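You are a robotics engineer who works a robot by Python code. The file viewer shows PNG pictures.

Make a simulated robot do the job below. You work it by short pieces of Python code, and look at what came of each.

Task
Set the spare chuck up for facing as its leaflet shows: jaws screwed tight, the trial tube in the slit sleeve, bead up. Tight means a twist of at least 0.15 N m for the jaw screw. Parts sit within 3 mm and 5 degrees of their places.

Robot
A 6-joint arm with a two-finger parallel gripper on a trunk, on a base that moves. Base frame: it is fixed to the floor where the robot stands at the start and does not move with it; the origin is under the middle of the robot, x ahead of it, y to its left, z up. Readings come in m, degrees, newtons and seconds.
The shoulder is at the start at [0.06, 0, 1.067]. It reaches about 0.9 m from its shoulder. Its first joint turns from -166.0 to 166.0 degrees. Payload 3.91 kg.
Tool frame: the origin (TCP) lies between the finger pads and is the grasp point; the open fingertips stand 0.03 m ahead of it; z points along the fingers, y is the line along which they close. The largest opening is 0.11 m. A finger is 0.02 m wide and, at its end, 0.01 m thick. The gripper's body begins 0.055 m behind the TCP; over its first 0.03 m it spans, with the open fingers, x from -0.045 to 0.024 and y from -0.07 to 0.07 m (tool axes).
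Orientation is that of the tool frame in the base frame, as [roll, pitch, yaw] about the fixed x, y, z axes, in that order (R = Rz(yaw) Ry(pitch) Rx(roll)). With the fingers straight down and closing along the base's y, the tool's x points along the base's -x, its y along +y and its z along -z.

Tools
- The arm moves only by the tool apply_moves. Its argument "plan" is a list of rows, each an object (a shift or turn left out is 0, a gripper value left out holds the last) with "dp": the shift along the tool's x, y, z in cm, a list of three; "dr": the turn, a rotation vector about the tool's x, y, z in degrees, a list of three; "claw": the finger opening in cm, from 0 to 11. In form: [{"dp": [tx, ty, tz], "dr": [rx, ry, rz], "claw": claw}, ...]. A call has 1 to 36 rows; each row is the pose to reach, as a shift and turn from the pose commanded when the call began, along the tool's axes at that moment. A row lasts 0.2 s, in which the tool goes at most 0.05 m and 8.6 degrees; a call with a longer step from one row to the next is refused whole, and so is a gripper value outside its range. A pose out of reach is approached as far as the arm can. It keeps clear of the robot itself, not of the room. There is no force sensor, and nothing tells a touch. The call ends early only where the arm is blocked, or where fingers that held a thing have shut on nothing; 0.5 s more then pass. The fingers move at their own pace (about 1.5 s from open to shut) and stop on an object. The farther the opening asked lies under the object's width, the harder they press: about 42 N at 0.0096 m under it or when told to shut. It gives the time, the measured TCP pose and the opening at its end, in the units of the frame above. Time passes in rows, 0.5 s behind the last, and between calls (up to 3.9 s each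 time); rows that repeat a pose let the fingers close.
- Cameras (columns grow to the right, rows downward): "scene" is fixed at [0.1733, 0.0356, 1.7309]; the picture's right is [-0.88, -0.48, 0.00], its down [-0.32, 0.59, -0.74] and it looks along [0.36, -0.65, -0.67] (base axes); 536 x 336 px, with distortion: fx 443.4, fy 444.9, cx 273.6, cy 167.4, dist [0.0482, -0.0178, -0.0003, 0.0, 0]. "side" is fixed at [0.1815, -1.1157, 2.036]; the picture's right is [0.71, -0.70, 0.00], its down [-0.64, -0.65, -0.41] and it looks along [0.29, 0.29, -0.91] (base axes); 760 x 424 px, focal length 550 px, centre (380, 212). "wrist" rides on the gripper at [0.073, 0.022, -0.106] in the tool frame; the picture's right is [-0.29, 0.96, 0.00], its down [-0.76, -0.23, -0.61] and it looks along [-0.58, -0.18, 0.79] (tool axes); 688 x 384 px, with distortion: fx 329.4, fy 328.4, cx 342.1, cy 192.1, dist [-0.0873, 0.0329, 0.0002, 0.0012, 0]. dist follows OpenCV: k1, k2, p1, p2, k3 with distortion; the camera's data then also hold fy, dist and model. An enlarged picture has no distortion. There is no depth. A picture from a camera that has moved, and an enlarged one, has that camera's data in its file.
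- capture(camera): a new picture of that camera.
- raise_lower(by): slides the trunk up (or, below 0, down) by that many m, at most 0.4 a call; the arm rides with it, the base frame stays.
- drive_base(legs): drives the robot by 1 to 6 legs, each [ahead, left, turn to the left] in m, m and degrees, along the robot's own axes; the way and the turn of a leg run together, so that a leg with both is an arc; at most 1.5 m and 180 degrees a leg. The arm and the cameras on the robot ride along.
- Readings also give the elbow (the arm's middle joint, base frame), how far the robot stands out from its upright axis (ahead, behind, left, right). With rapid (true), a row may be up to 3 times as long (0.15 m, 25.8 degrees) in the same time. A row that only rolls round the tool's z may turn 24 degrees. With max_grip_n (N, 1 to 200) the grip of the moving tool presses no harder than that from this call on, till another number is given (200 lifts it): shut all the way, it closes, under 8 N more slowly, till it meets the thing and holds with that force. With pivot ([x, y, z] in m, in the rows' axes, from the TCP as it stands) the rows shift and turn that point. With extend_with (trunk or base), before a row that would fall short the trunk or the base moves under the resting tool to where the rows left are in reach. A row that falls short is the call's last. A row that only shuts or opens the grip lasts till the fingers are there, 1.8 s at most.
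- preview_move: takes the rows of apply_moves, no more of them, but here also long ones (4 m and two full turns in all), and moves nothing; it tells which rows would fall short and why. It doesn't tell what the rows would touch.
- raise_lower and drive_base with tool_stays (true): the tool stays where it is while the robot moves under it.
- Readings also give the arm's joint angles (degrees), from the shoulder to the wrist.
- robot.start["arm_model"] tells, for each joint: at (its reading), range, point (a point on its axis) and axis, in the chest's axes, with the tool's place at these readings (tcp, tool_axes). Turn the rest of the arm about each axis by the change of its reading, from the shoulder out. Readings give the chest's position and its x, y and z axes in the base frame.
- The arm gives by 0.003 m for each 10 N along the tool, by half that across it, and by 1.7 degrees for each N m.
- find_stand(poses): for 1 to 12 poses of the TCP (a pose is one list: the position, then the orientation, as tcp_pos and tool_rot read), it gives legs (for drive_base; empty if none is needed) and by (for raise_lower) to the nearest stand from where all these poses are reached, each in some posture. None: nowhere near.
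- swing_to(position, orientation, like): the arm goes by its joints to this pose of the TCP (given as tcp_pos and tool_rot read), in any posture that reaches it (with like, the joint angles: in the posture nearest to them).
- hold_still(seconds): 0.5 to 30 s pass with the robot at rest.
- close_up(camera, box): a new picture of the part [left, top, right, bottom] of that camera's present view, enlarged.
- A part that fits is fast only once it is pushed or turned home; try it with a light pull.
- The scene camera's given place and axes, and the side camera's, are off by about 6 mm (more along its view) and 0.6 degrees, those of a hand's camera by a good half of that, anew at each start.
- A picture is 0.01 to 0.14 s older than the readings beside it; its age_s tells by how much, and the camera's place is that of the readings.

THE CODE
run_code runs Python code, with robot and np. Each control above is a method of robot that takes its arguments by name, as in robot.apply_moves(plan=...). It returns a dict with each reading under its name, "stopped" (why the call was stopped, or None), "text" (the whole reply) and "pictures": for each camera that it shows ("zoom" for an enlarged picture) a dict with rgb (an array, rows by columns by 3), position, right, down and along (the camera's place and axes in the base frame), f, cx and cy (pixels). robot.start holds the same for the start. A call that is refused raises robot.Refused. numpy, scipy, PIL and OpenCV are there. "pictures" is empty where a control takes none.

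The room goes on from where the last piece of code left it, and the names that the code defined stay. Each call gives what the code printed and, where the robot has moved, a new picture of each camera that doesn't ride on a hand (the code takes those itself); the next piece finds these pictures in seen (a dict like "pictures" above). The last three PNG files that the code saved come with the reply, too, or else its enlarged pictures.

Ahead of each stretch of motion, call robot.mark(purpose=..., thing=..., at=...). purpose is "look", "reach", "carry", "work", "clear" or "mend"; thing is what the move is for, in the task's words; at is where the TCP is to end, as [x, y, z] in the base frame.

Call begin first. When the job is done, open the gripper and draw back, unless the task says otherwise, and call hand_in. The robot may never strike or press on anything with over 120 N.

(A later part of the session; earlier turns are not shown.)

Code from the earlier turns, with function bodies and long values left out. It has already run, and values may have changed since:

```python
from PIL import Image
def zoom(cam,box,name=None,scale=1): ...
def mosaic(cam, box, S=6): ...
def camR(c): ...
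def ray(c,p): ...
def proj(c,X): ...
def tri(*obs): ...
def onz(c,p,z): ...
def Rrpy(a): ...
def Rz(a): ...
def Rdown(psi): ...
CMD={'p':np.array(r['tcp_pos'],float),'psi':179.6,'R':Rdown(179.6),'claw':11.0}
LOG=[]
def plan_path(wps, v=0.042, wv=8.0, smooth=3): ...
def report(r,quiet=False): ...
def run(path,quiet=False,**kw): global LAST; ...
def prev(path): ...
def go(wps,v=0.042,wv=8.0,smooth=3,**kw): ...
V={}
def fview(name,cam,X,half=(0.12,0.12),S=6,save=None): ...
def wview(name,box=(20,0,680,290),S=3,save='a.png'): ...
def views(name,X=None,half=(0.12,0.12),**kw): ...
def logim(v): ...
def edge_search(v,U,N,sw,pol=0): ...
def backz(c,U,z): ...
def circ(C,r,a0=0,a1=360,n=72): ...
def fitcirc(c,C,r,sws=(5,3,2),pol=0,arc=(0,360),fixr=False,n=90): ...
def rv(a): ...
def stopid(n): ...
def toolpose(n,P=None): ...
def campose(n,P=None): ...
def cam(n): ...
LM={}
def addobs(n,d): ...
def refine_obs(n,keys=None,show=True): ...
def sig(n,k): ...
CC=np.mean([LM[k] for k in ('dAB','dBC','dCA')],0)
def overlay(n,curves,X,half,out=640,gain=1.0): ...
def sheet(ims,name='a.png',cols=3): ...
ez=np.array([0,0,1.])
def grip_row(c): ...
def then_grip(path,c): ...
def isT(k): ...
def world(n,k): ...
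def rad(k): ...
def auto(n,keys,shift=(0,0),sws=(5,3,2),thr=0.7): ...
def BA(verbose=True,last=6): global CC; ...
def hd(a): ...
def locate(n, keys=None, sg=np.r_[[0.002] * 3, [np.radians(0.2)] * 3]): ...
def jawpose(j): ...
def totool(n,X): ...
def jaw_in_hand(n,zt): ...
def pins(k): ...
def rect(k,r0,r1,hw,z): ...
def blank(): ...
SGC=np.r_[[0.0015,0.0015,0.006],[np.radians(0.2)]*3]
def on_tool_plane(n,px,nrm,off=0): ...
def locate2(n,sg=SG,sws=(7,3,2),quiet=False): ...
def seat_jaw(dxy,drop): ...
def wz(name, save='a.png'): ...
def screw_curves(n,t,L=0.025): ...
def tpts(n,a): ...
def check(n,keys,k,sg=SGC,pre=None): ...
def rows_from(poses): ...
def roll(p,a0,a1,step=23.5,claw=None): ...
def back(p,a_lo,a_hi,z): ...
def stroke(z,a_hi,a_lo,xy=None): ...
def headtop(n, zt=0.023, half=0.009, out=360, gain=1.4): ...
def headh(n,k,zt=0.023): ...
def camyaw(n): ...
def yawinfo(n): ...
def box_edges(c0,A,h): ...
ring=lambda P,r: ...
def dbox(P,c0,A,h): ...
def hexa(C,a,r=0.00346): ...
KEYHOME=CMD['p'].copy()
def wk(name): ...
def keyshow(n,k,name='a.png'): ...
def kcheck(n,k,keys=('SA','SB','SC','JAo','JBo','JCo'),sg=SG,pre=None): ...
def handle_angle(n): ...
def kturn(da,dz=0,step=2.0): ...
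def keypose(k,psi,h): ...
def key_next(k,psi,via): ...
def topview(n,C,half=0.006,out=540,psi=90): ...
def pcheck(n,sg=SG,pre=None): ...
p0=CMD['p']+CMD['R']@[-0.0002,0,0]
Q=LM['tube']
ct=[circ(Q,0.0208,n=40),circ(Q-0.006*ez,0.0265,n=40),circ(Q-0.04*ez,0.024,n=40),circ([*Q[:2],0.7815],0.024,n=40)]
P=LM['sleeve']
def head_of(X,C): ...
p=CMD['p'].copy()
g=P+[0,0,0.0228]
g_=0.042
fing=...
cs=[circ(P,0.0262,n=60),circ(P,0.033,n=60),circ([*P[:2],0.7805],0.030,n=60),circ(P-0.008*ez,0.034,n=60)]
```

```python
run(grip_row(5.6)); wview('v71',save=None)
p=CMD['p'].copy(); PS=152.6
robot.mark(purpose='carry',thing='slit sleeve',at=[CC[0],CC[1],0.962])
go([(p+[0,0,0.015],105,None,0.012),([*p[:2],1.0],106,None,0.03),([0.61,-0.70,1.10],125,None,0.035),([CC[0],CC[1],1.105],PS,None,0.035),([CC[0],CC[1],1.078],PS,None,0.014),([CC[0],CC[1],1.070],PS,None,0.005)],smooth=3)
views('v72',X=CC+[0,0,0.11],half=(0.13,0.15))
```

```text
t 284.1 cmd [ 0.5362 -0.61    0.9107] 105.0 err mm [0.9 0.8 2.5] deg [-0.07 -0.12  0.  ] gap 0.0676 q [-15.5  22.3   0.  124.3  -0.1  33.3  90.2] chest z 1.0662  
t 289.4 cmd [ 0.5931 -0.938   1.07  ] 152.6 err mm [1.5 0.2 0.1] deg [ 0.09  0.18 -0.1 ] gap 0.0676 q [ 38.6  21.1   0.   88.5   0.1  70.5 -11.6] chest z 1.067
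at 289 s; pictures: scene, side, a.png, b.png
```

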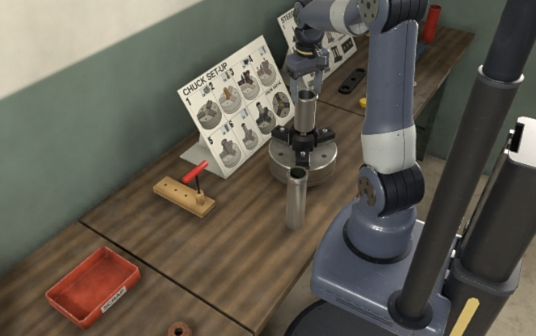

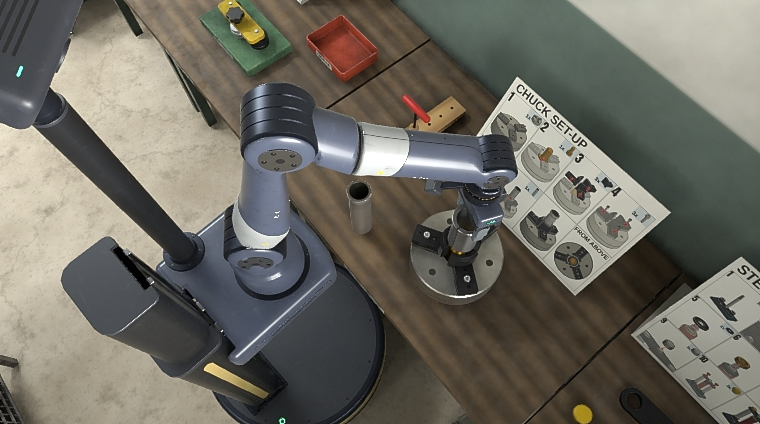

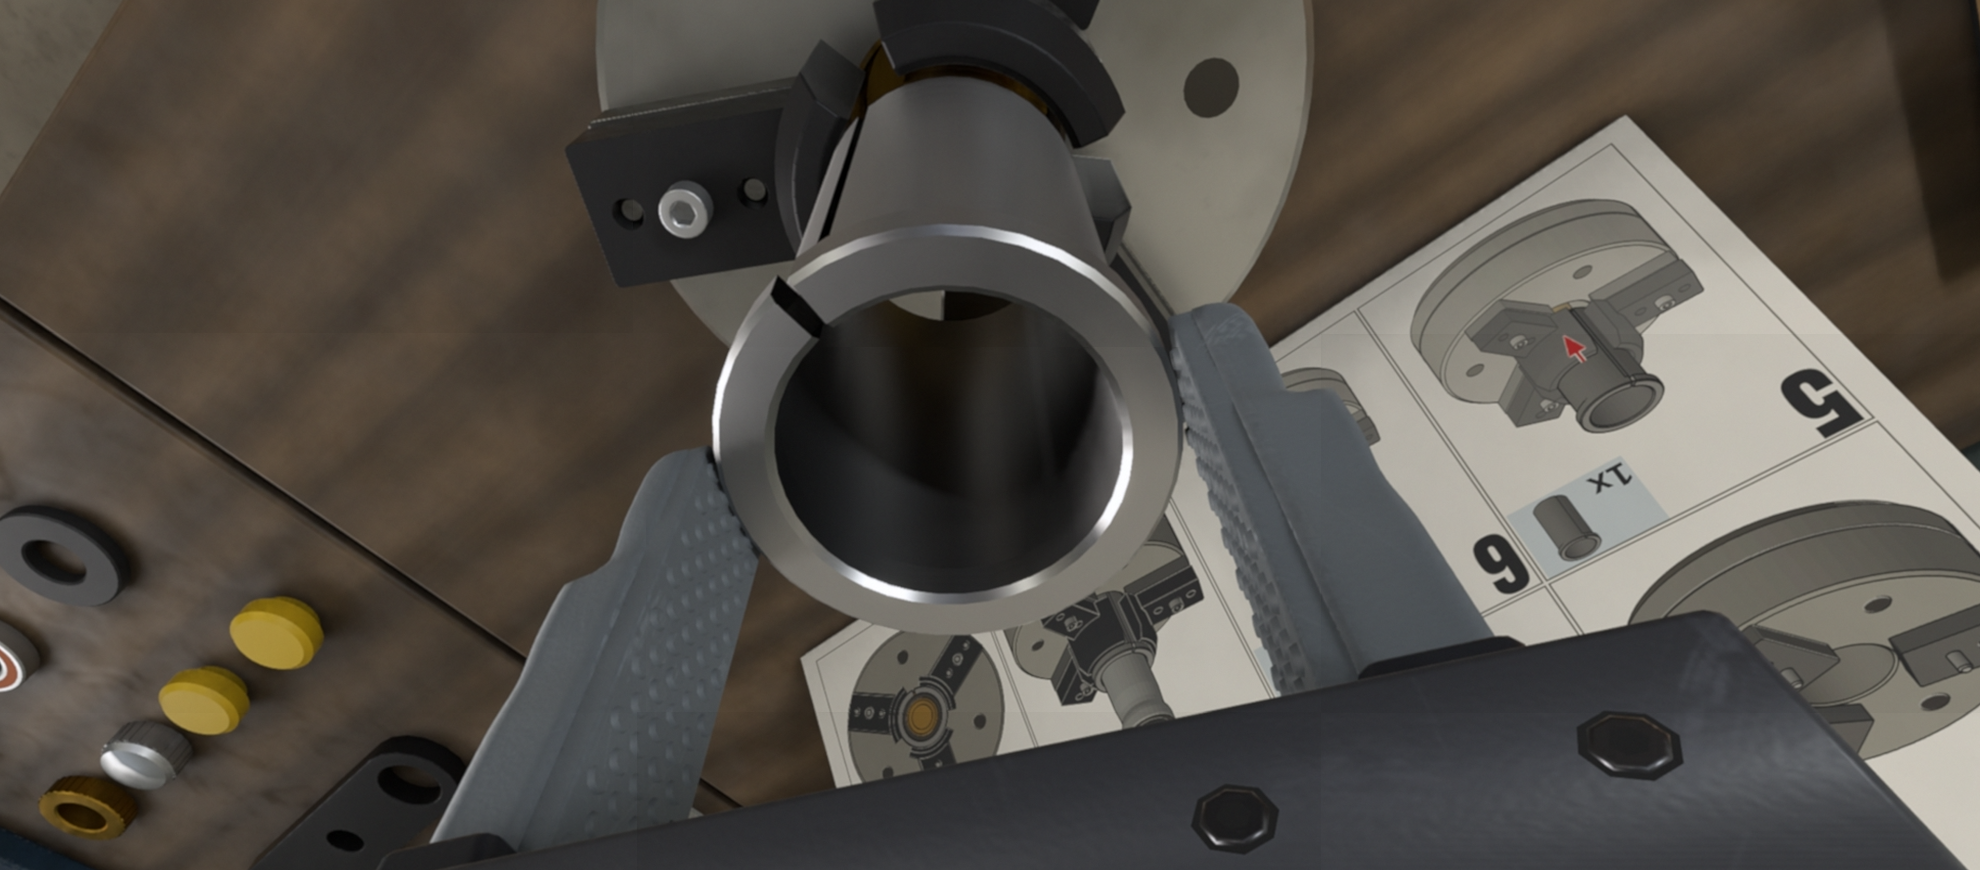

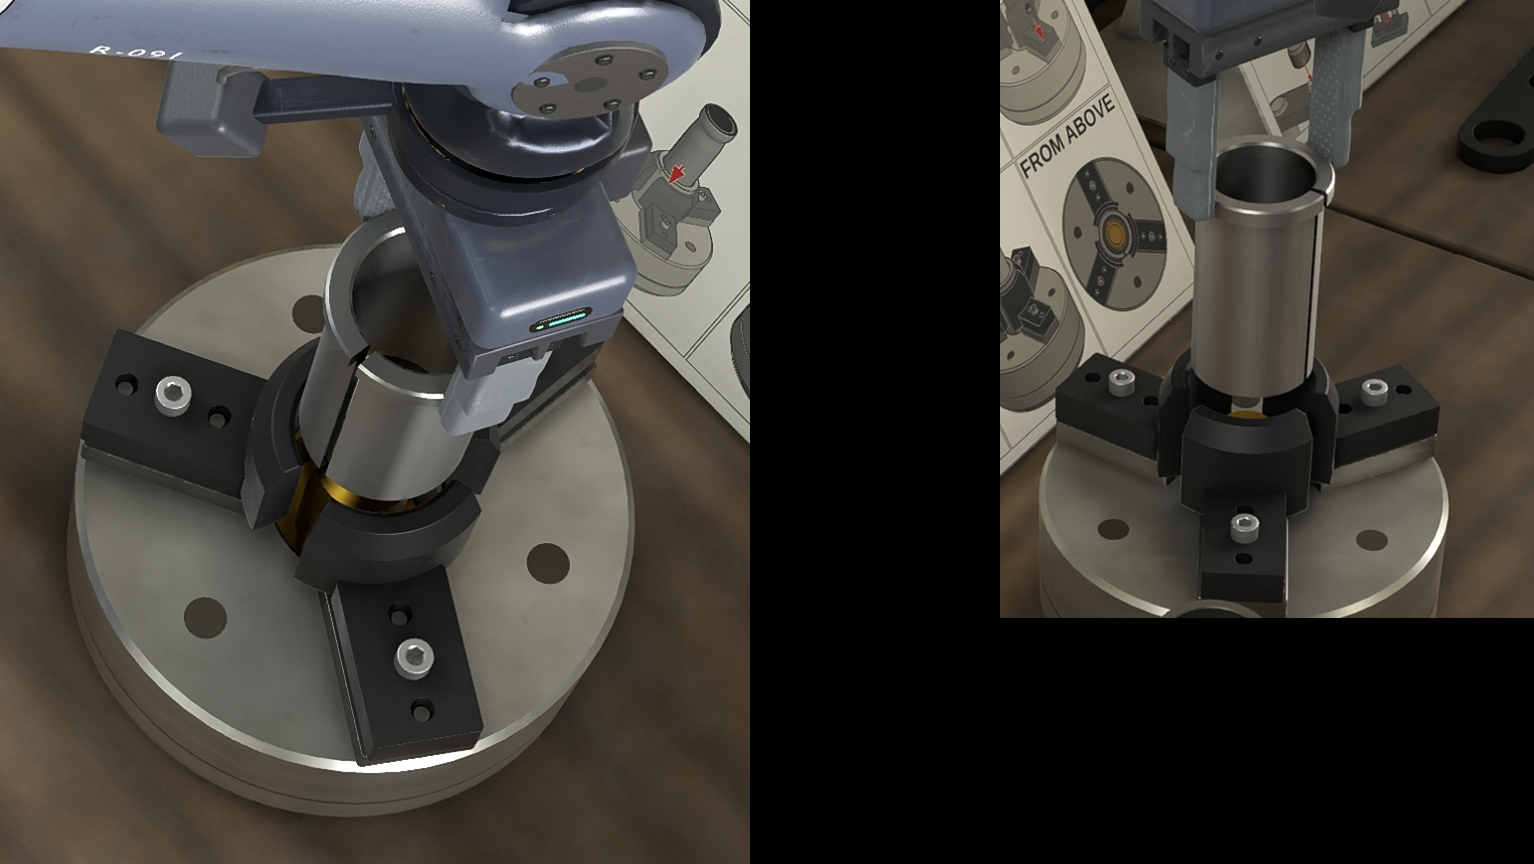

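```python
auto('v72',['dAB','SC','SA','SB','JCo','JCi','JBo','JAo','dBC','dCA'],sws=(10,4,2)); d=locate2('v72')
Image.fromarray(V['v72']['rgb']).save('a.png')
p,R=toolpose('v72'); print(p, LOG[-1])
zb=CMD['p'][2]-0.1305
cur=[circ([CC[0],CC[1],zb],0.030,n=90),circ([CC[0],CC[1],0.931],0.0305,n=90),circ([CC[0],CC[1],1.0475],0.034,n=90)]
sheet([overlay('v72',cur,[CC[0],CC[1],0.95],0.07,gain=1.3),overlay('v72_side',cur,[CC[0],CC[1],0.98],0.09,gain=1.3),overlay('v72_scene',cur,[CC[0],CC[1],0.98],0.09,gain=1.3)],'b.png')
```

```text
v72 dAB:([-0.5, 0.1], 7.89, 1.0); SC:([-0.8, -0.5], 6.64, 1.0); SA:none REJ; SB:([5.2, -3.6], 6.68, 0.38) REJ; JCo:([-1.3, -0.1], 4.28, 0.78); JCi:([0.3, -0.4], 4.28, 0.64) REJ; JBo:([3.6, -15.2], 10.31, 0.3) REJ; JAo:none REJ; dBC:([279.5, 243.4], 161.11, 0.11) REJ; dCA:none REJ
v72 hand - cmd: mm [ 0.37 -0.38 -0.49] deg [0.11 0.05 0.04] pt res 1.3 3 rim inl 50
[ 0.5934 -0.9384  1.0695] {'p': array([ 0.5931, -0.938 ,  1.07  ]), 'R': array([[-0.8878,  0.4602,  0.    ],
       [ 0.4602,  0.8878,  0.    ],
       [ 0.    ,  0.    , -1.    ]]), 'psi': 152.60000000000005, 'e': array([0.0015, 0.0002, 0.0001]), 'er': array([ 0.0922,  0.1775, -0.1   ]), 'r': {'stopped': None, 'text': "clock: 289.4\ntcp_pos: [0.5946, -0.9378, 1.0701]\ntool_rot: [180.0, -0.2, 152.5]\nfinger_gap: 0.0676\njoint angles: [38.6, 21.1, 0.0, 88.5, 0.1, 70.5, -11.6]\nelbow: [0.3579, -0.7455, 1.4162]\njoints allow a turn about the tool's z of: [180.0, -160.0]\ntrunk travel left (down, up): [-0.507, 0.083]\nrobot x, y, heading: [0.2148, -0.6795, -0.5]\nstands out: [0.435, 0.296, 0.296, 0.316]\nchest position: [0.2166, -0.6806, 1.067]\nchest axes: [[1.0, -0.0061, -0.0006], [0.0061, 1.0, 0.0003], [0.0006, -0.0003, 1.0]]", 'clock': 289.4, 'tcp_pos': [0.5946, -0.9378, 1.0701], 'tool_rot':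 [180.0, -0.2, 152.5], 'finger_gap': 0.0676, 'joint angles': [38.6, 21.1, 0.0, 88.5, 0.1, 70.5, -11.6], 'elbow': [0.3579, -0.7455, 1.4162], "joints allow a turn about the tool's z of": [180.0, -160.0], 'trunk travel left (down, up)': [-0.507, 0.083], 'robot x, y, heading': [0.2148, -0.6795, -0.5], 'stands out': [0.435, 0.296, 0.296, 0.316], 'chest position': [0.2166, -0.6806, 1.067], 'chest axes': [[1.0, -0.0061, -0.0006], [0.0061, 1.0, 0.0003], [0.0006, -0.0003, 1.0]]}}
at 289 s; pictures: a.png, b.png
```

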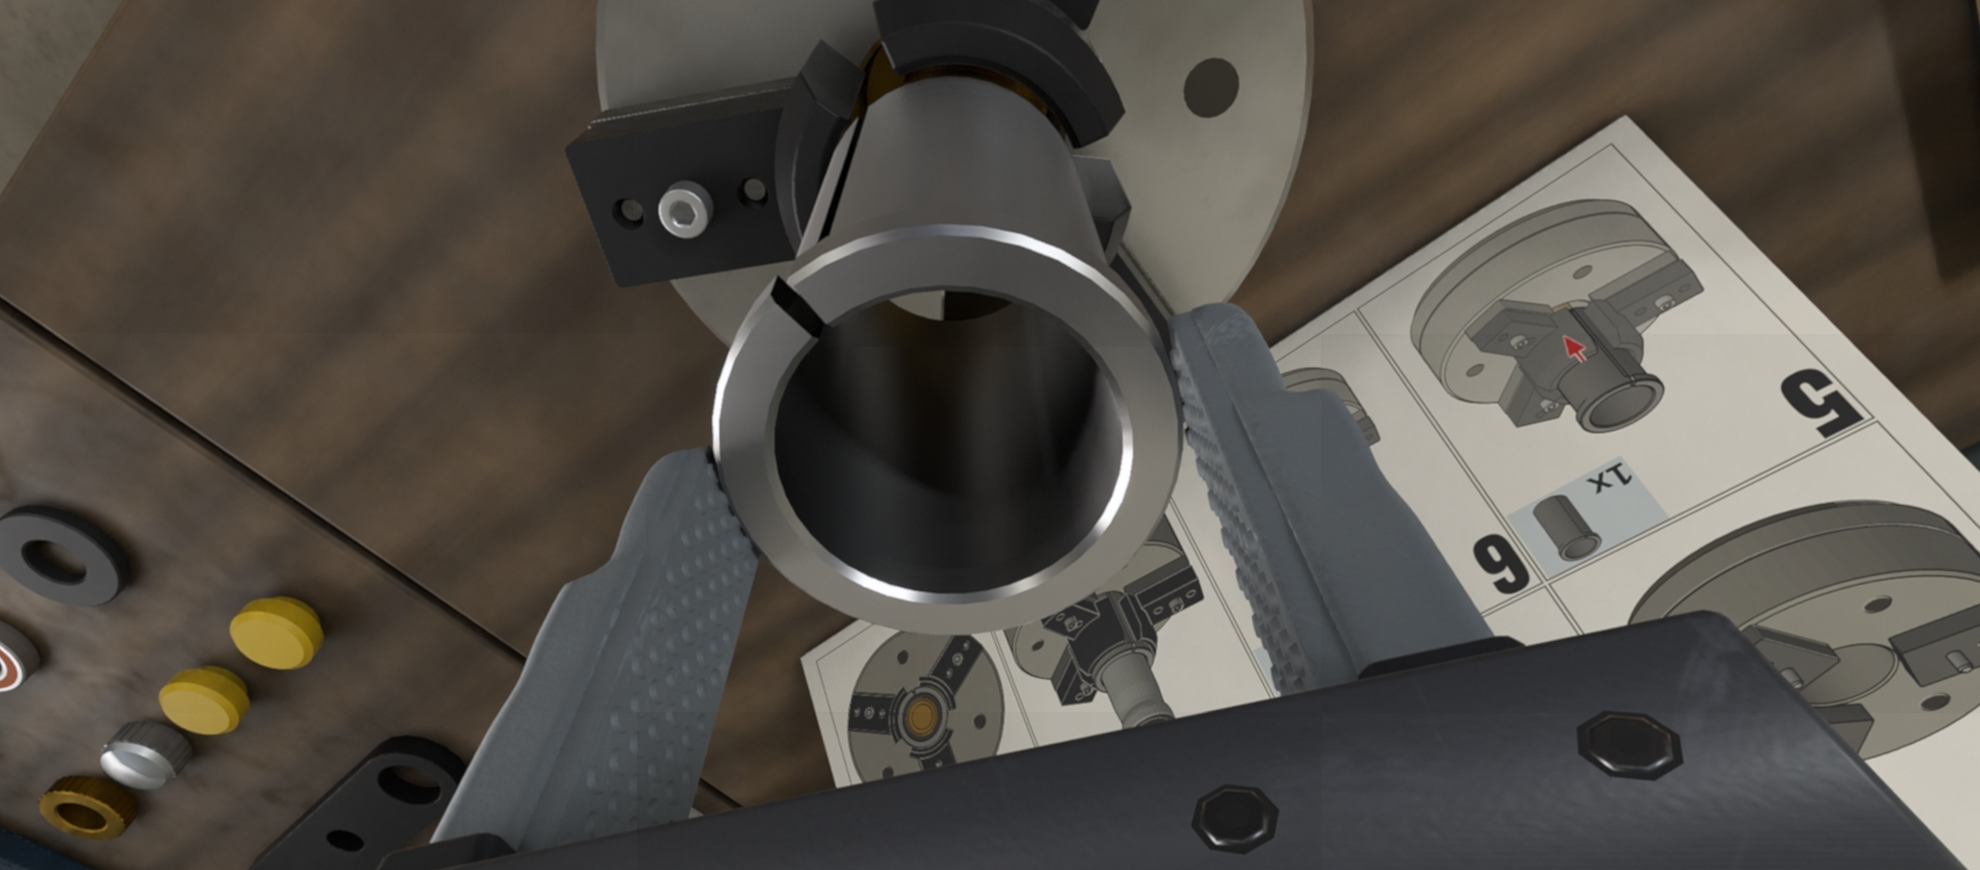

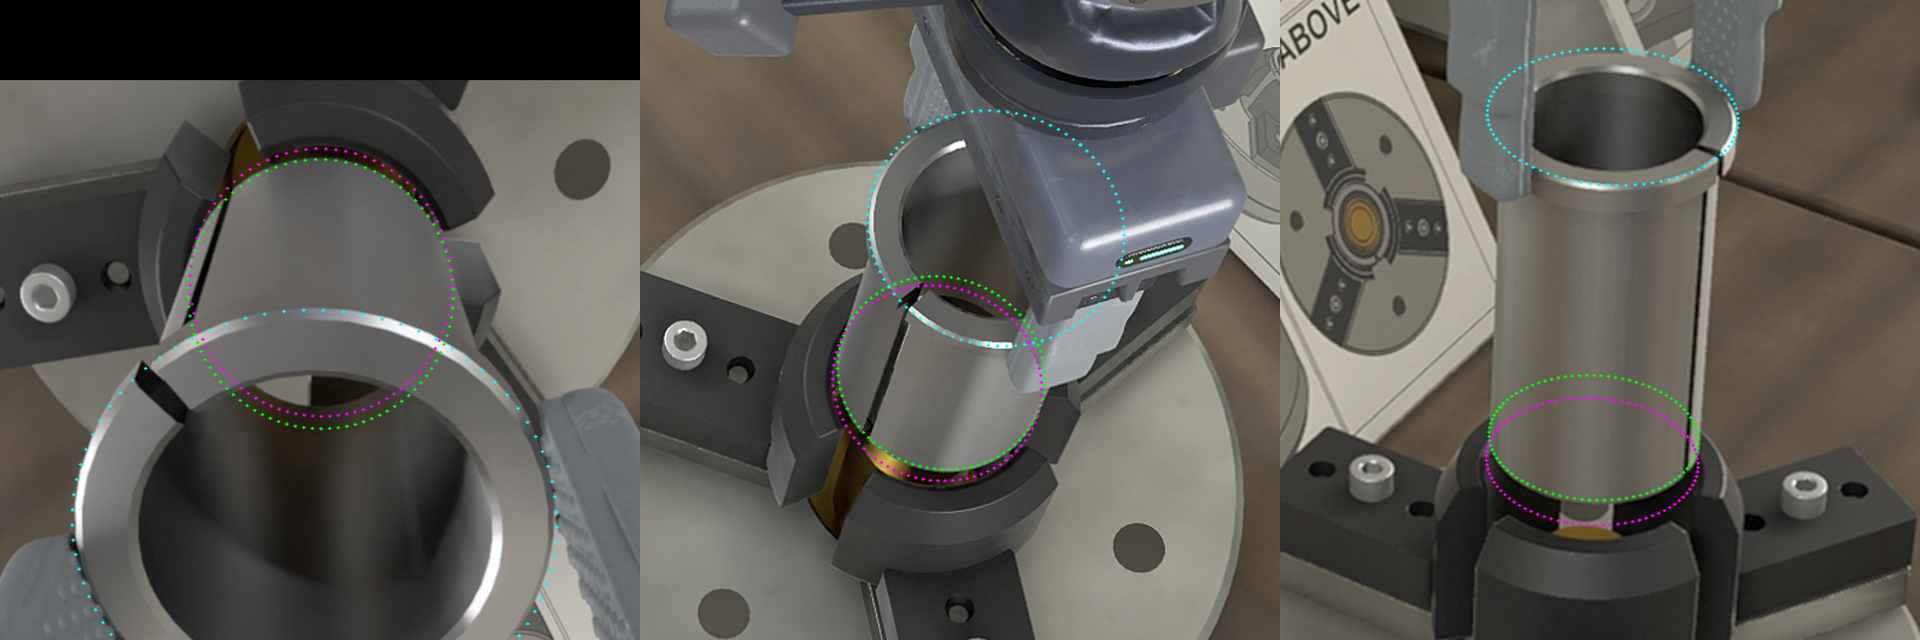

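```python
c=cam('v72')
for px in [(778,287),(798,308),(818,329)]:
    X=onz(c,px,1.047); print(X, head_of(X,CC), np.hypot(*(X-CC)[:2]))
psi=CMD['psi']
robot.mark(purpose='carry',thing='slit sleeve',at=[0.5931,-0.938,0.961])
go([(np.array([0.5930,-0.9379,1.040]),psi,None,0.004)],smooth=2)
views('v73',X=np.array([CC[0],CC[1],0.97]),half=(0.11,0.11))
```

```text
[ 0.5594 -0.9353  1.047 ] (np.float64(175.4410912061199), np.float64(0.033806952793231766)) 0.033806952793231766
[ 0.563  -0.9356  1.047 ] (np.float64(175.51986727190004), np.float64(0.030186832553060792)) 0.030186832553060792
[ 0.5667 -0.936   1.047 ] (np.float64(175.62325780376977), np.float64(0.026467181630859628)) 0.026467181630859628
t 291.7 cmd [ 0.593  -0.9379  1.04  ] 152.6 err mm [1.8 1.9 1. ] deg [ 0.14  0.27 -0.1 ] gap 0.0676 q [ 38.5  23.3   0.   91.2   0.1  65.7 -11.5] chest z 1.0669
at 292 s; pictures: scene, side, a.png, b.png
```

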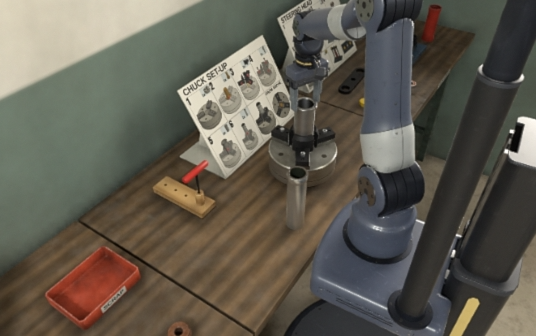

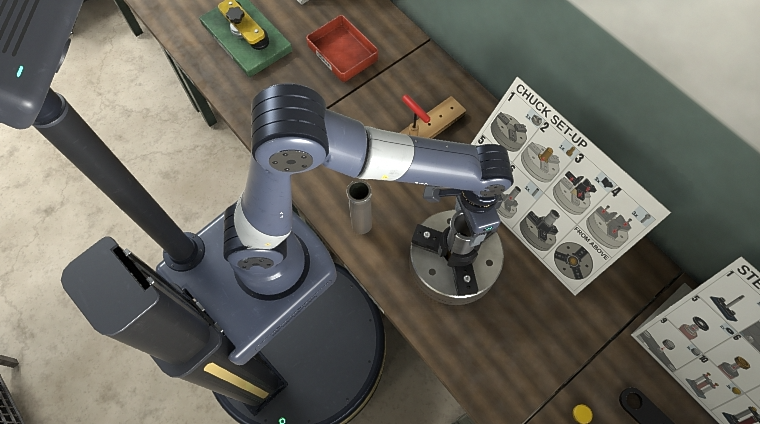

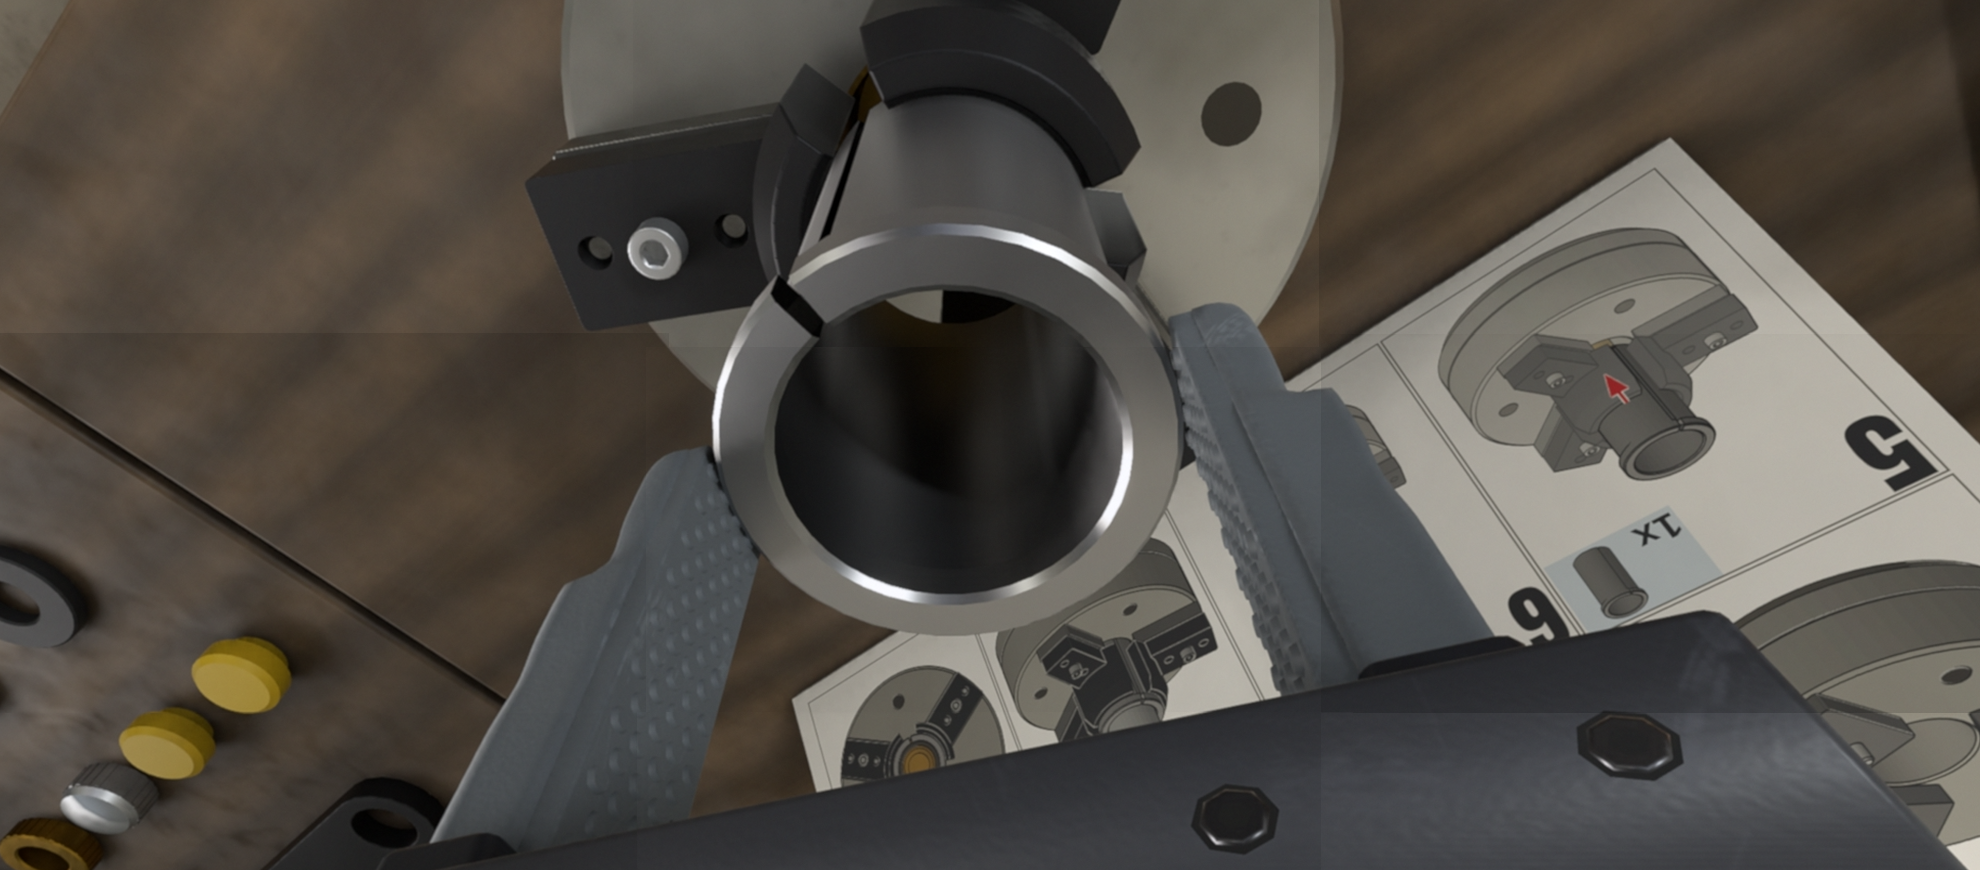

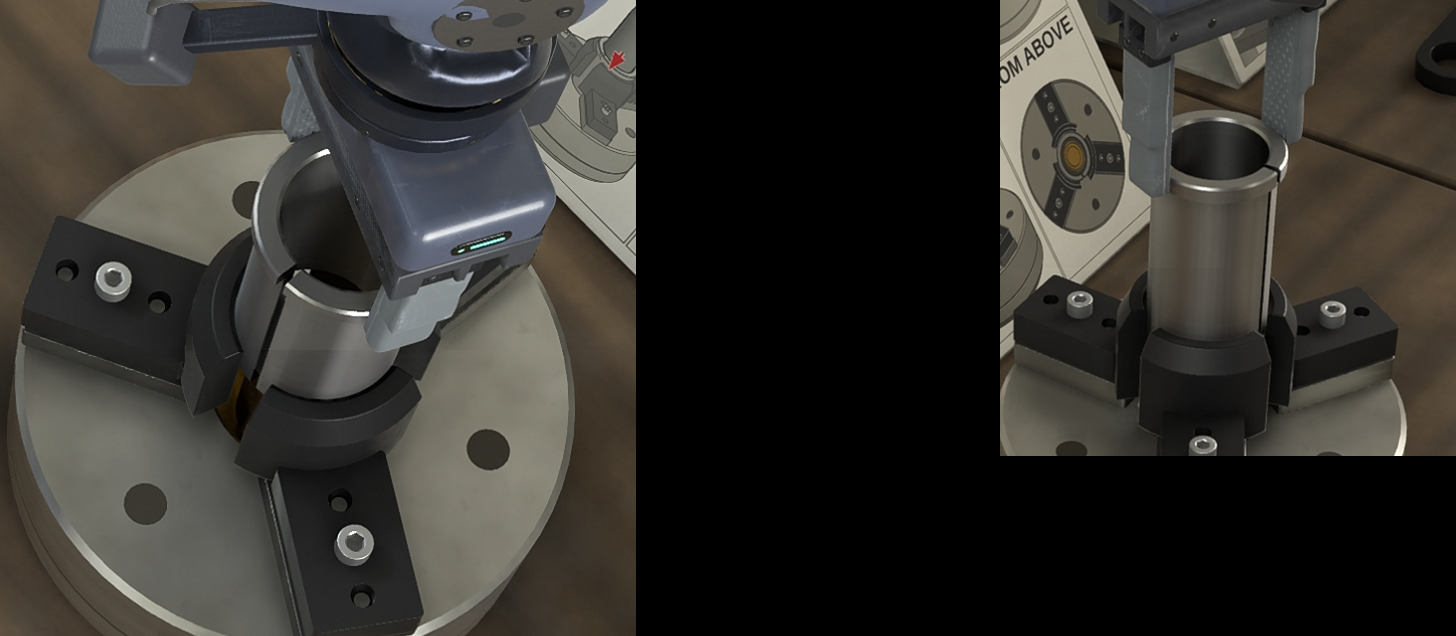

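```python
psi=152.2
go([(np.array([0.5928,-0.9381,0.992]),psi,None,0.012),(np.array([0.5928,-0.9381,0.965]),psi,None,0.006)],smooth=2)
views('v74',X=np.array([CC[0],CC[1],0.94]),half=(0.11,0.11))
```

```text
t 294.1 cmd [ 0.5928 -0.9381  0.965 ] 152.2 err mm [1.  0.3 1.3] deg [ 0.14  0.04 -0.1 ] gap 0.0676 q [ 38.6  30.3   0.   96.5   0.1  53.3 -11.1] chest z 1.067
at 294 s; pictures: scene, side, a.png, b.png
```

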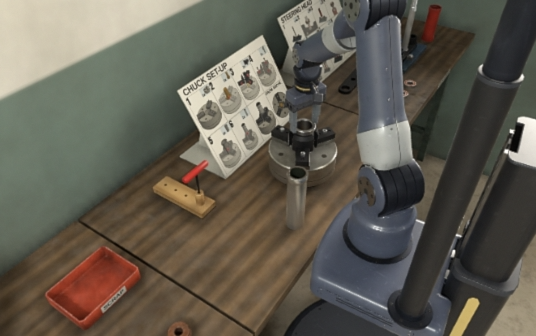

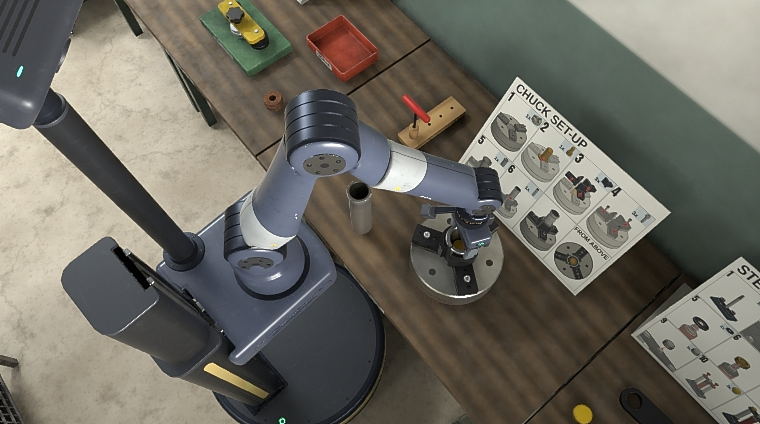

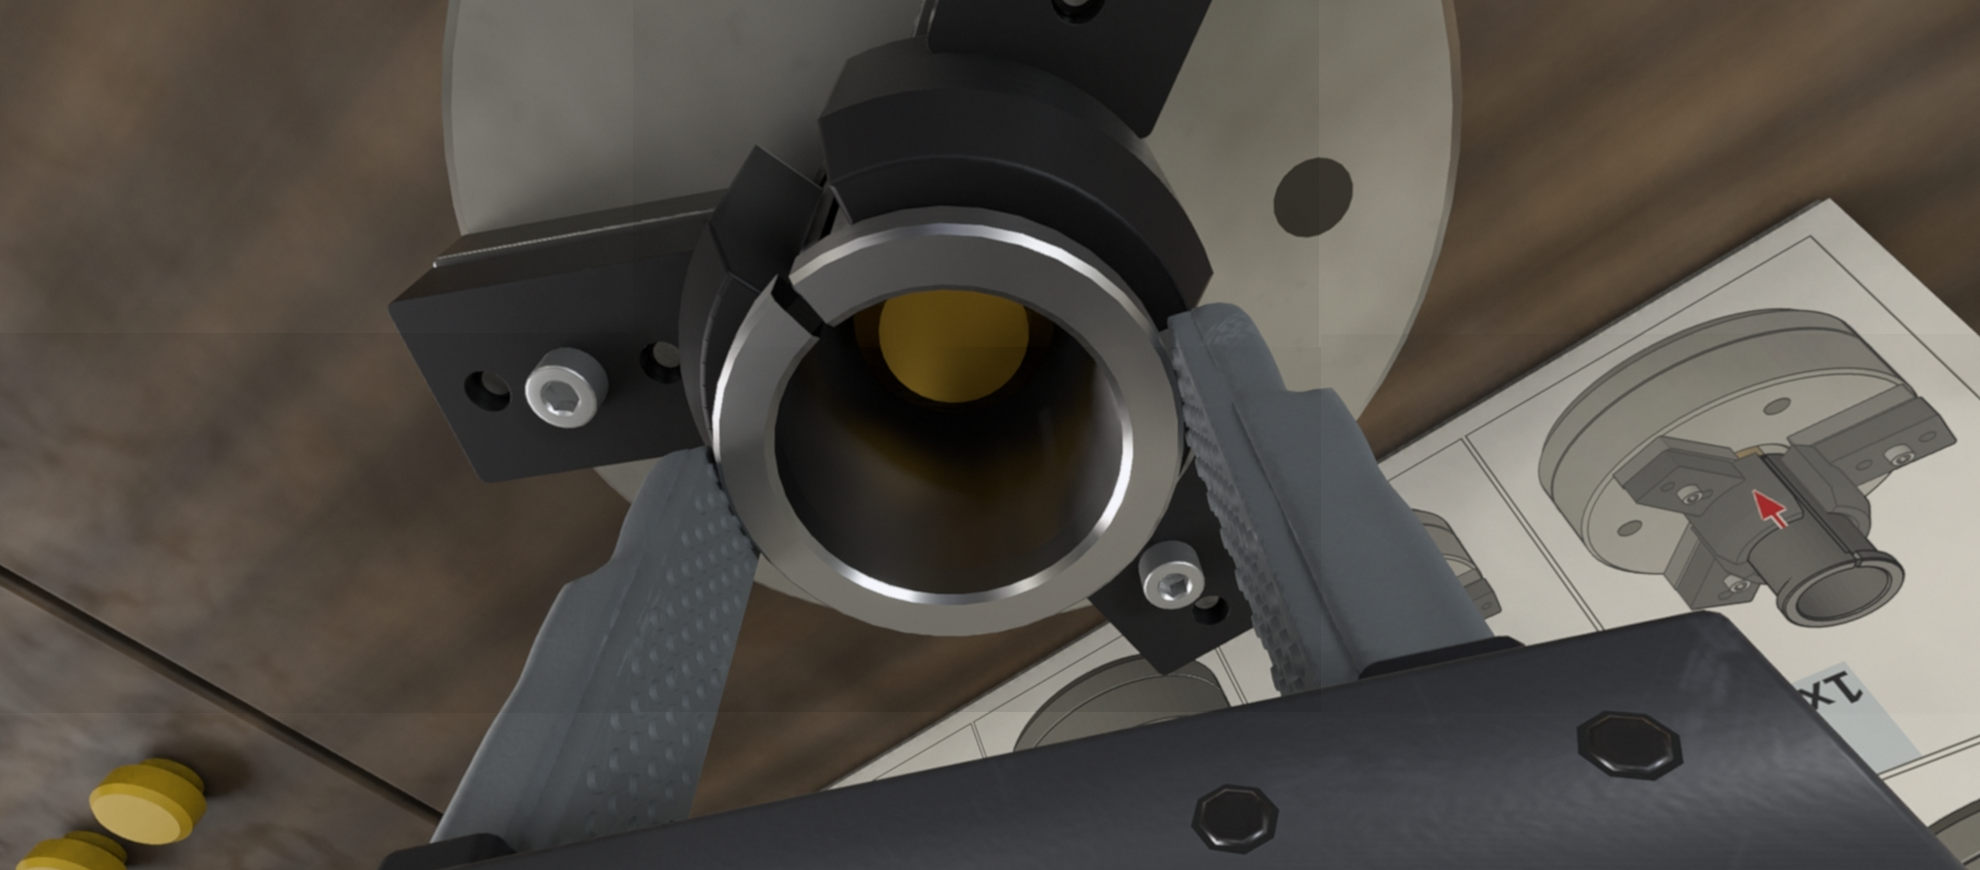

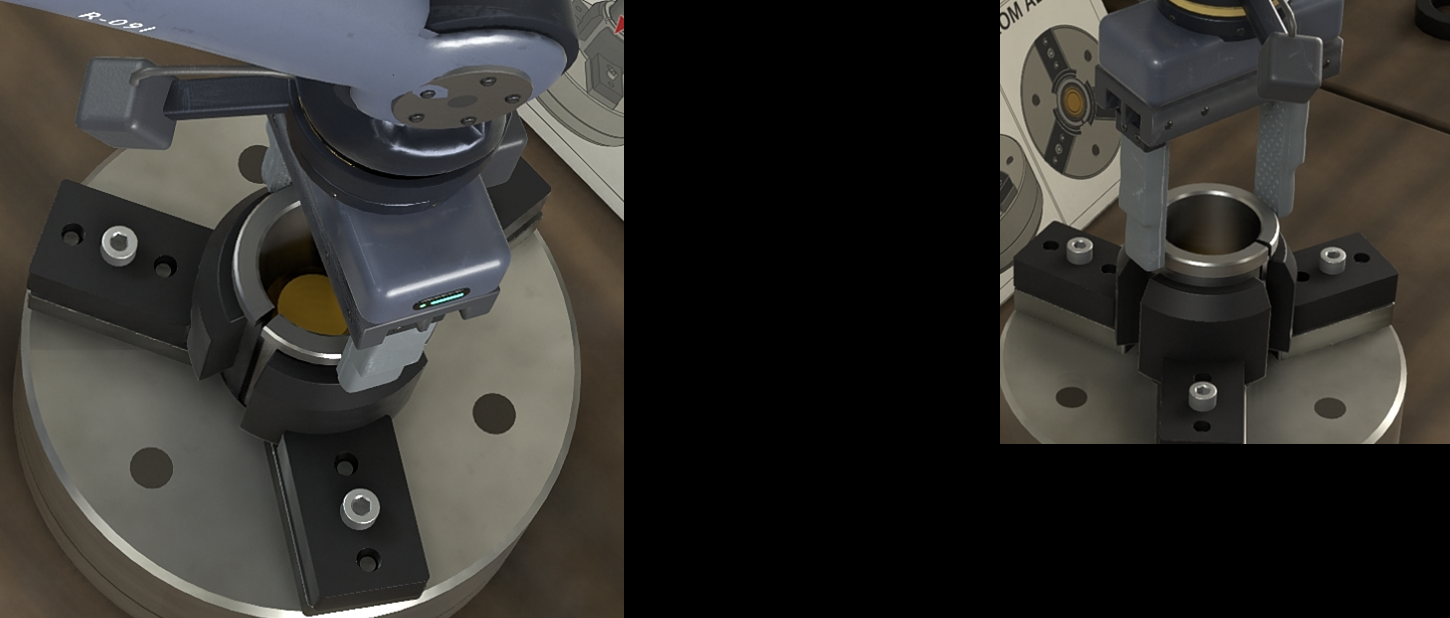

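```python
robot.mark(purpose='work',thing='slit sleeve',at=[0.5928,-0.938,0.9555])
go([(np.array([0.5928,-0.9380,0.9555]),psi,None,0.003)],smooth=1)
views('v75',X=np.array([CC[0],CC[1],0.94]),half=(0.11,0.11))
cur=[circ([CC[0],CC[1],0.930],0.034,n=40),circ([CC[0],CC[1],0.938],0.034,n=40)]
sheet([overlay('v74_scene',[],[CC[0],CC[1],0.93],0.055,gain=1.6),overlay('v75_scene',[],[CC[0],CC[1],0.93],0.055,gain=1.6),overlay('v75_side',[],[CC[0],CC[1],0.93],0.055,gain=1.6)],'c.png')
```

```text
t 295.3 cmd [ 0.5928 -0.938   0.9555] 152.2 err mm [1.2 0.6 2.2] deg [ 0.09 -0.05 -0.1 ] gap 0.0676 q [ 38.6  31.    0.   96.9   0.2  52.1 -11.1] chest z 1.0671
at 295 s; pictures: scene, side, a.png, b.png, c.png
```

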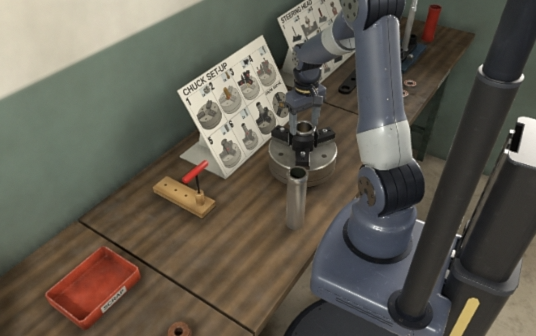

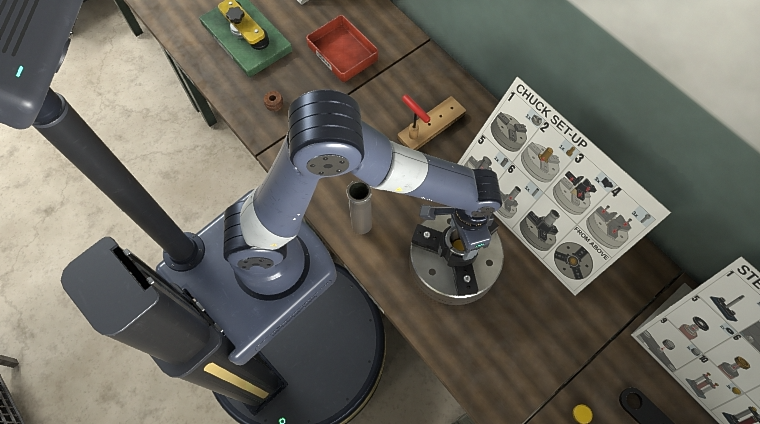

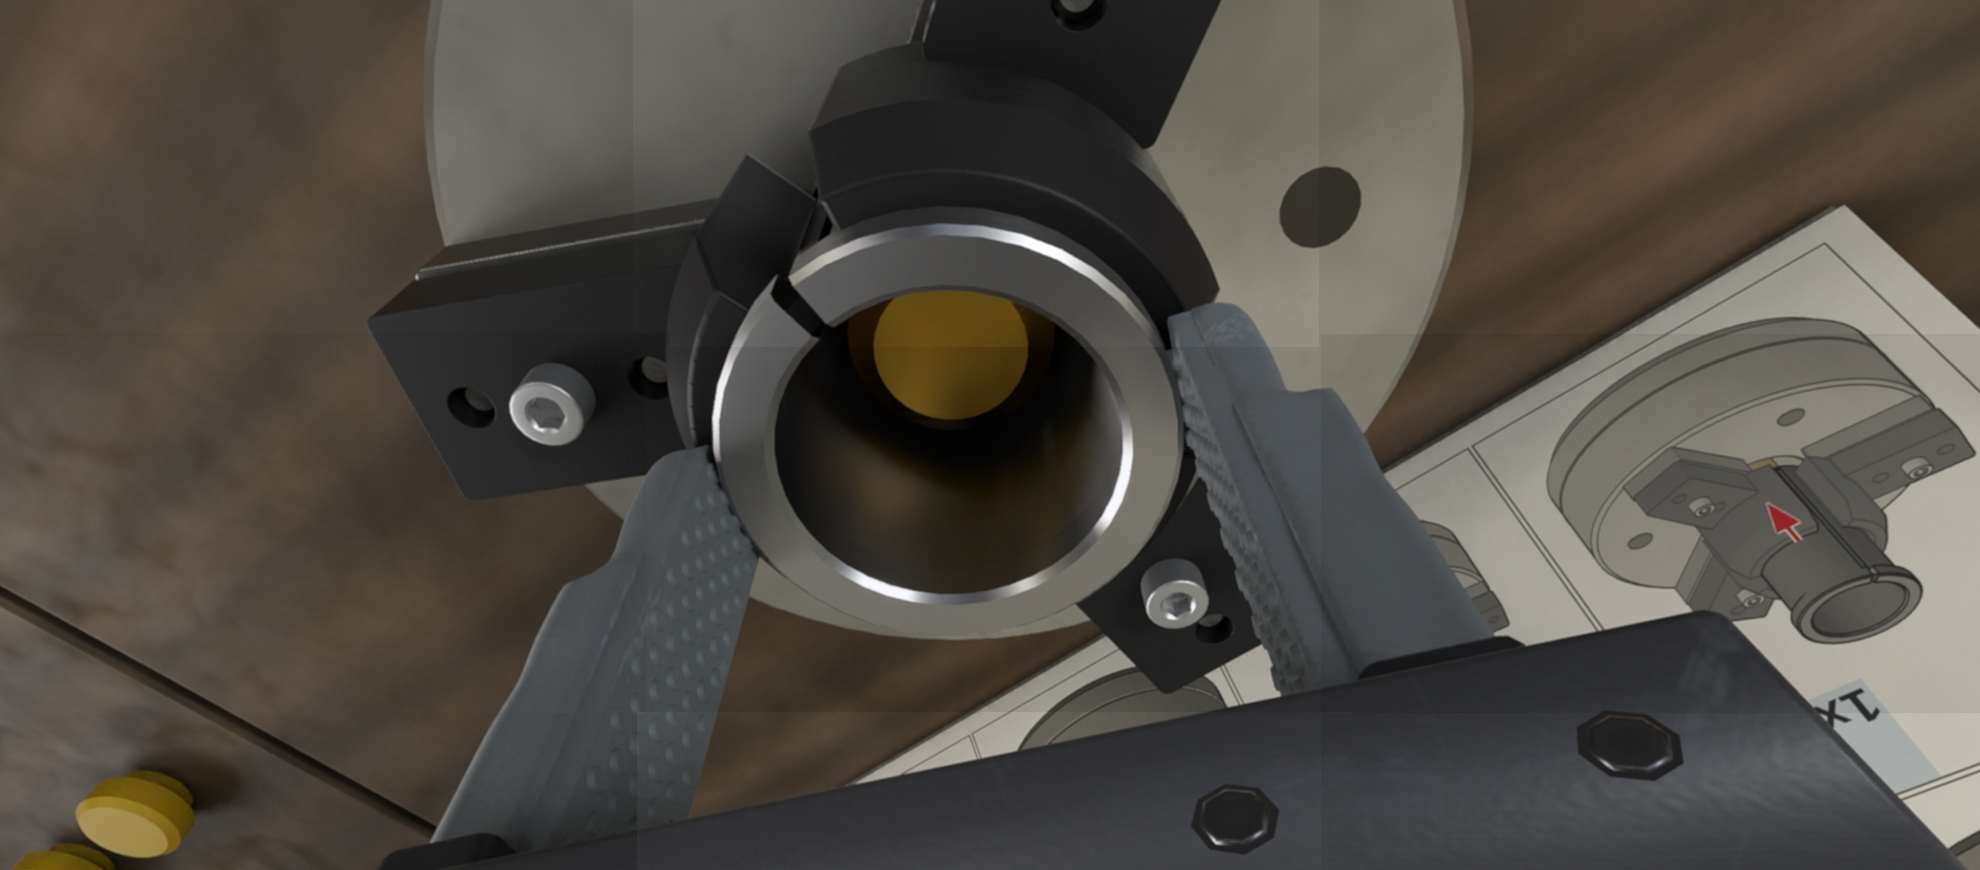

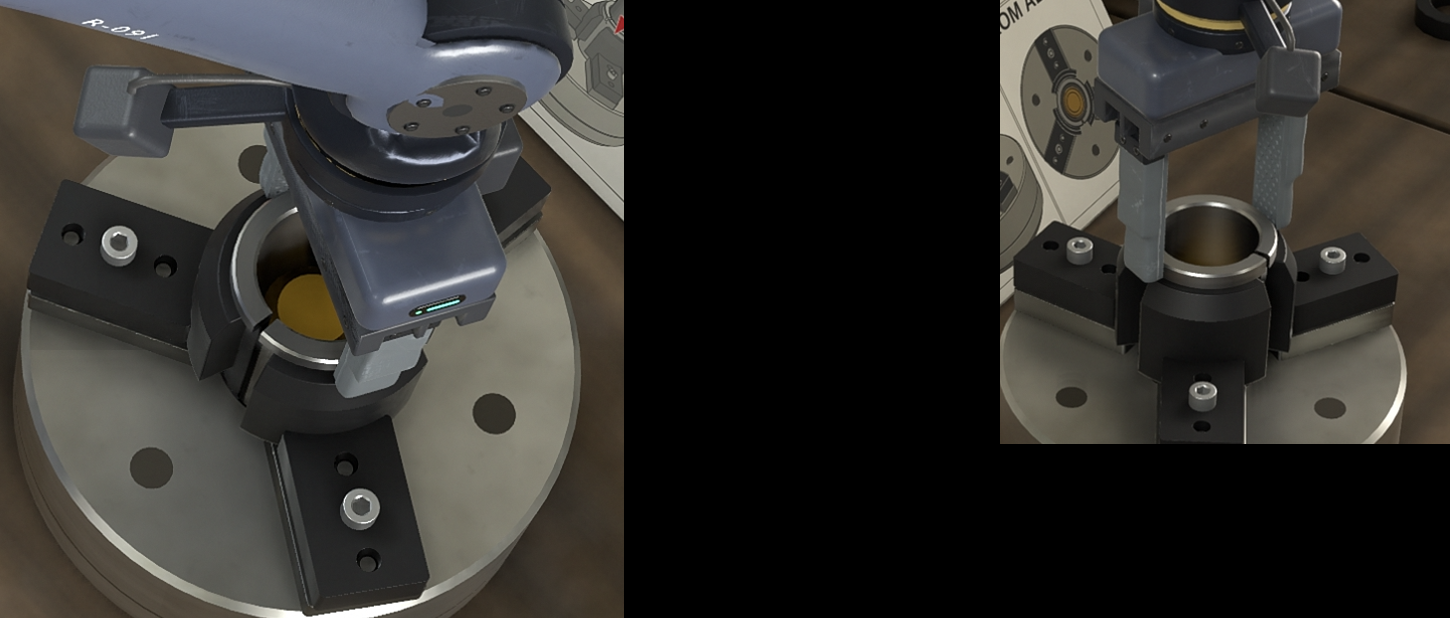

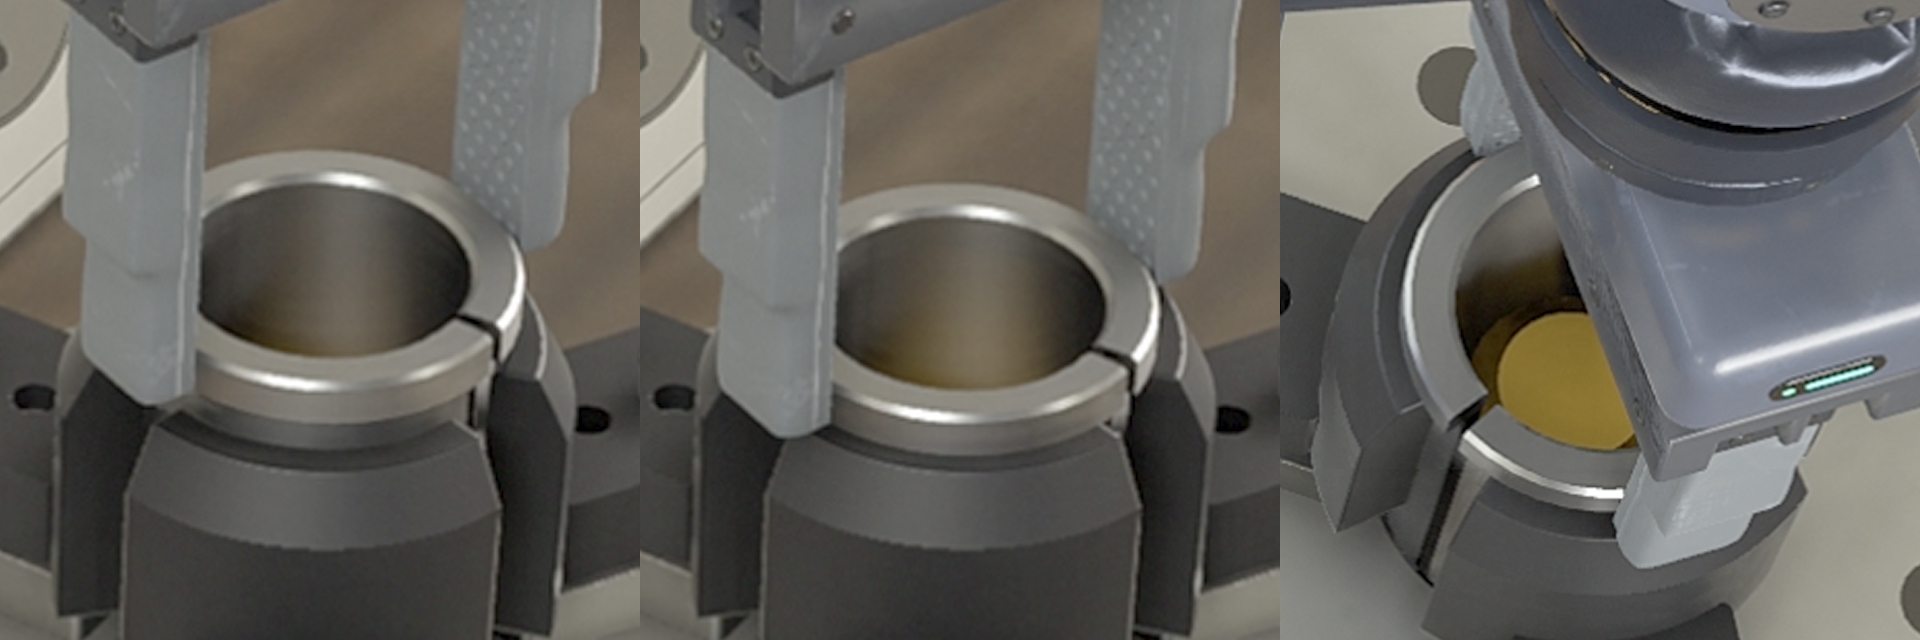

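```python
robot.mark(purpose='work',thing='slit sleeve',at=[0.5928,-0.938,0.951])
go([(np.array([0.5928,-0.9380,0.9510]),psi,None,0.0023)],smooth=1)
views('v76',X=np.array([CC[0],CC[1],0.94]),half=(0.11,0.11))
sheet([overlay('v75_scene',[],[CC[0],CC[1],0.93],0.055,gain=1.6),overlay('v76_scene',[],[CC[0],CC[1],0.93],0.055,gain=1.6),overlay('v76_side',[],[CC[0],CC[1],0.93],0.055,gain=1.6)],'c.png')
for n in ['v74','v75','v76']:
    auto(n,['dAB','SC','SB','JCo'],sws=(10,4,2)); locate2(n,SGC); print(toolpose(n)[0])
```

```text
t 296.0 cmd [ 0.5928 -0.938   0.951 ] 152.2 err mm [1.2 0.7 6.5] deg [ 0.04 -0.14  0.  ] gap 0.0676 q [ 38.5  31.1   0.   96.9   0.1  52.  -11.1] chest z 1.0668  
v74 dAB:([-1.3, -0.2], 7.93, 1.0); SC:([-0.1, 0.5], 6.58, 0.99); SB:([-0.1, 0.2], 6.64, 1.0); JCo:([-1.2, 1.7], 4.27, 0.98)
v74 hand - cmd: mm [-0.04 -0.27 -0.09] deg [ 0.23 -0.05 -0.03] pt res 2.3 4 rim inl 21
[ 0.5928 -0.9384  0.9649]
v75 dAB:([-7.3, -5.6], 7.82, 1.0); SC:([2.5, -7.2], 6.46, 1.0); SB:([-4.1, -8.8], 6.51, 1.0); JCo:([1.9, -5.7], 4.21, 0.97)
v75 hand - cmd: mm [ 0.59 -0.28  2.69] deg [ 0.39  0.1  -0.08] pt res 2.7 4 rim inl 73
[ 0.5934 -0.9383  0.9582]
v76 dAB:([-0.7, -4.0], 8.37, 0.1) REJ; SC:([5.3, -4.6], 6.63, 0.42) REJ; SB:([5.5, 3.7], 7.34, 0.37) REJ; JCo:([-6.2, -3.6], 5.9, 0.24) REJ
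v76 hand - cmd: mm [-1.26  1.31 -0.39] deg [0.08 0.05 0.  ] pt res - 0 rim inl 68
[ 0.5915 -0.9367  0.9506]
at 296 s; pictures: scene, side, a.png, b.png, c.png
```

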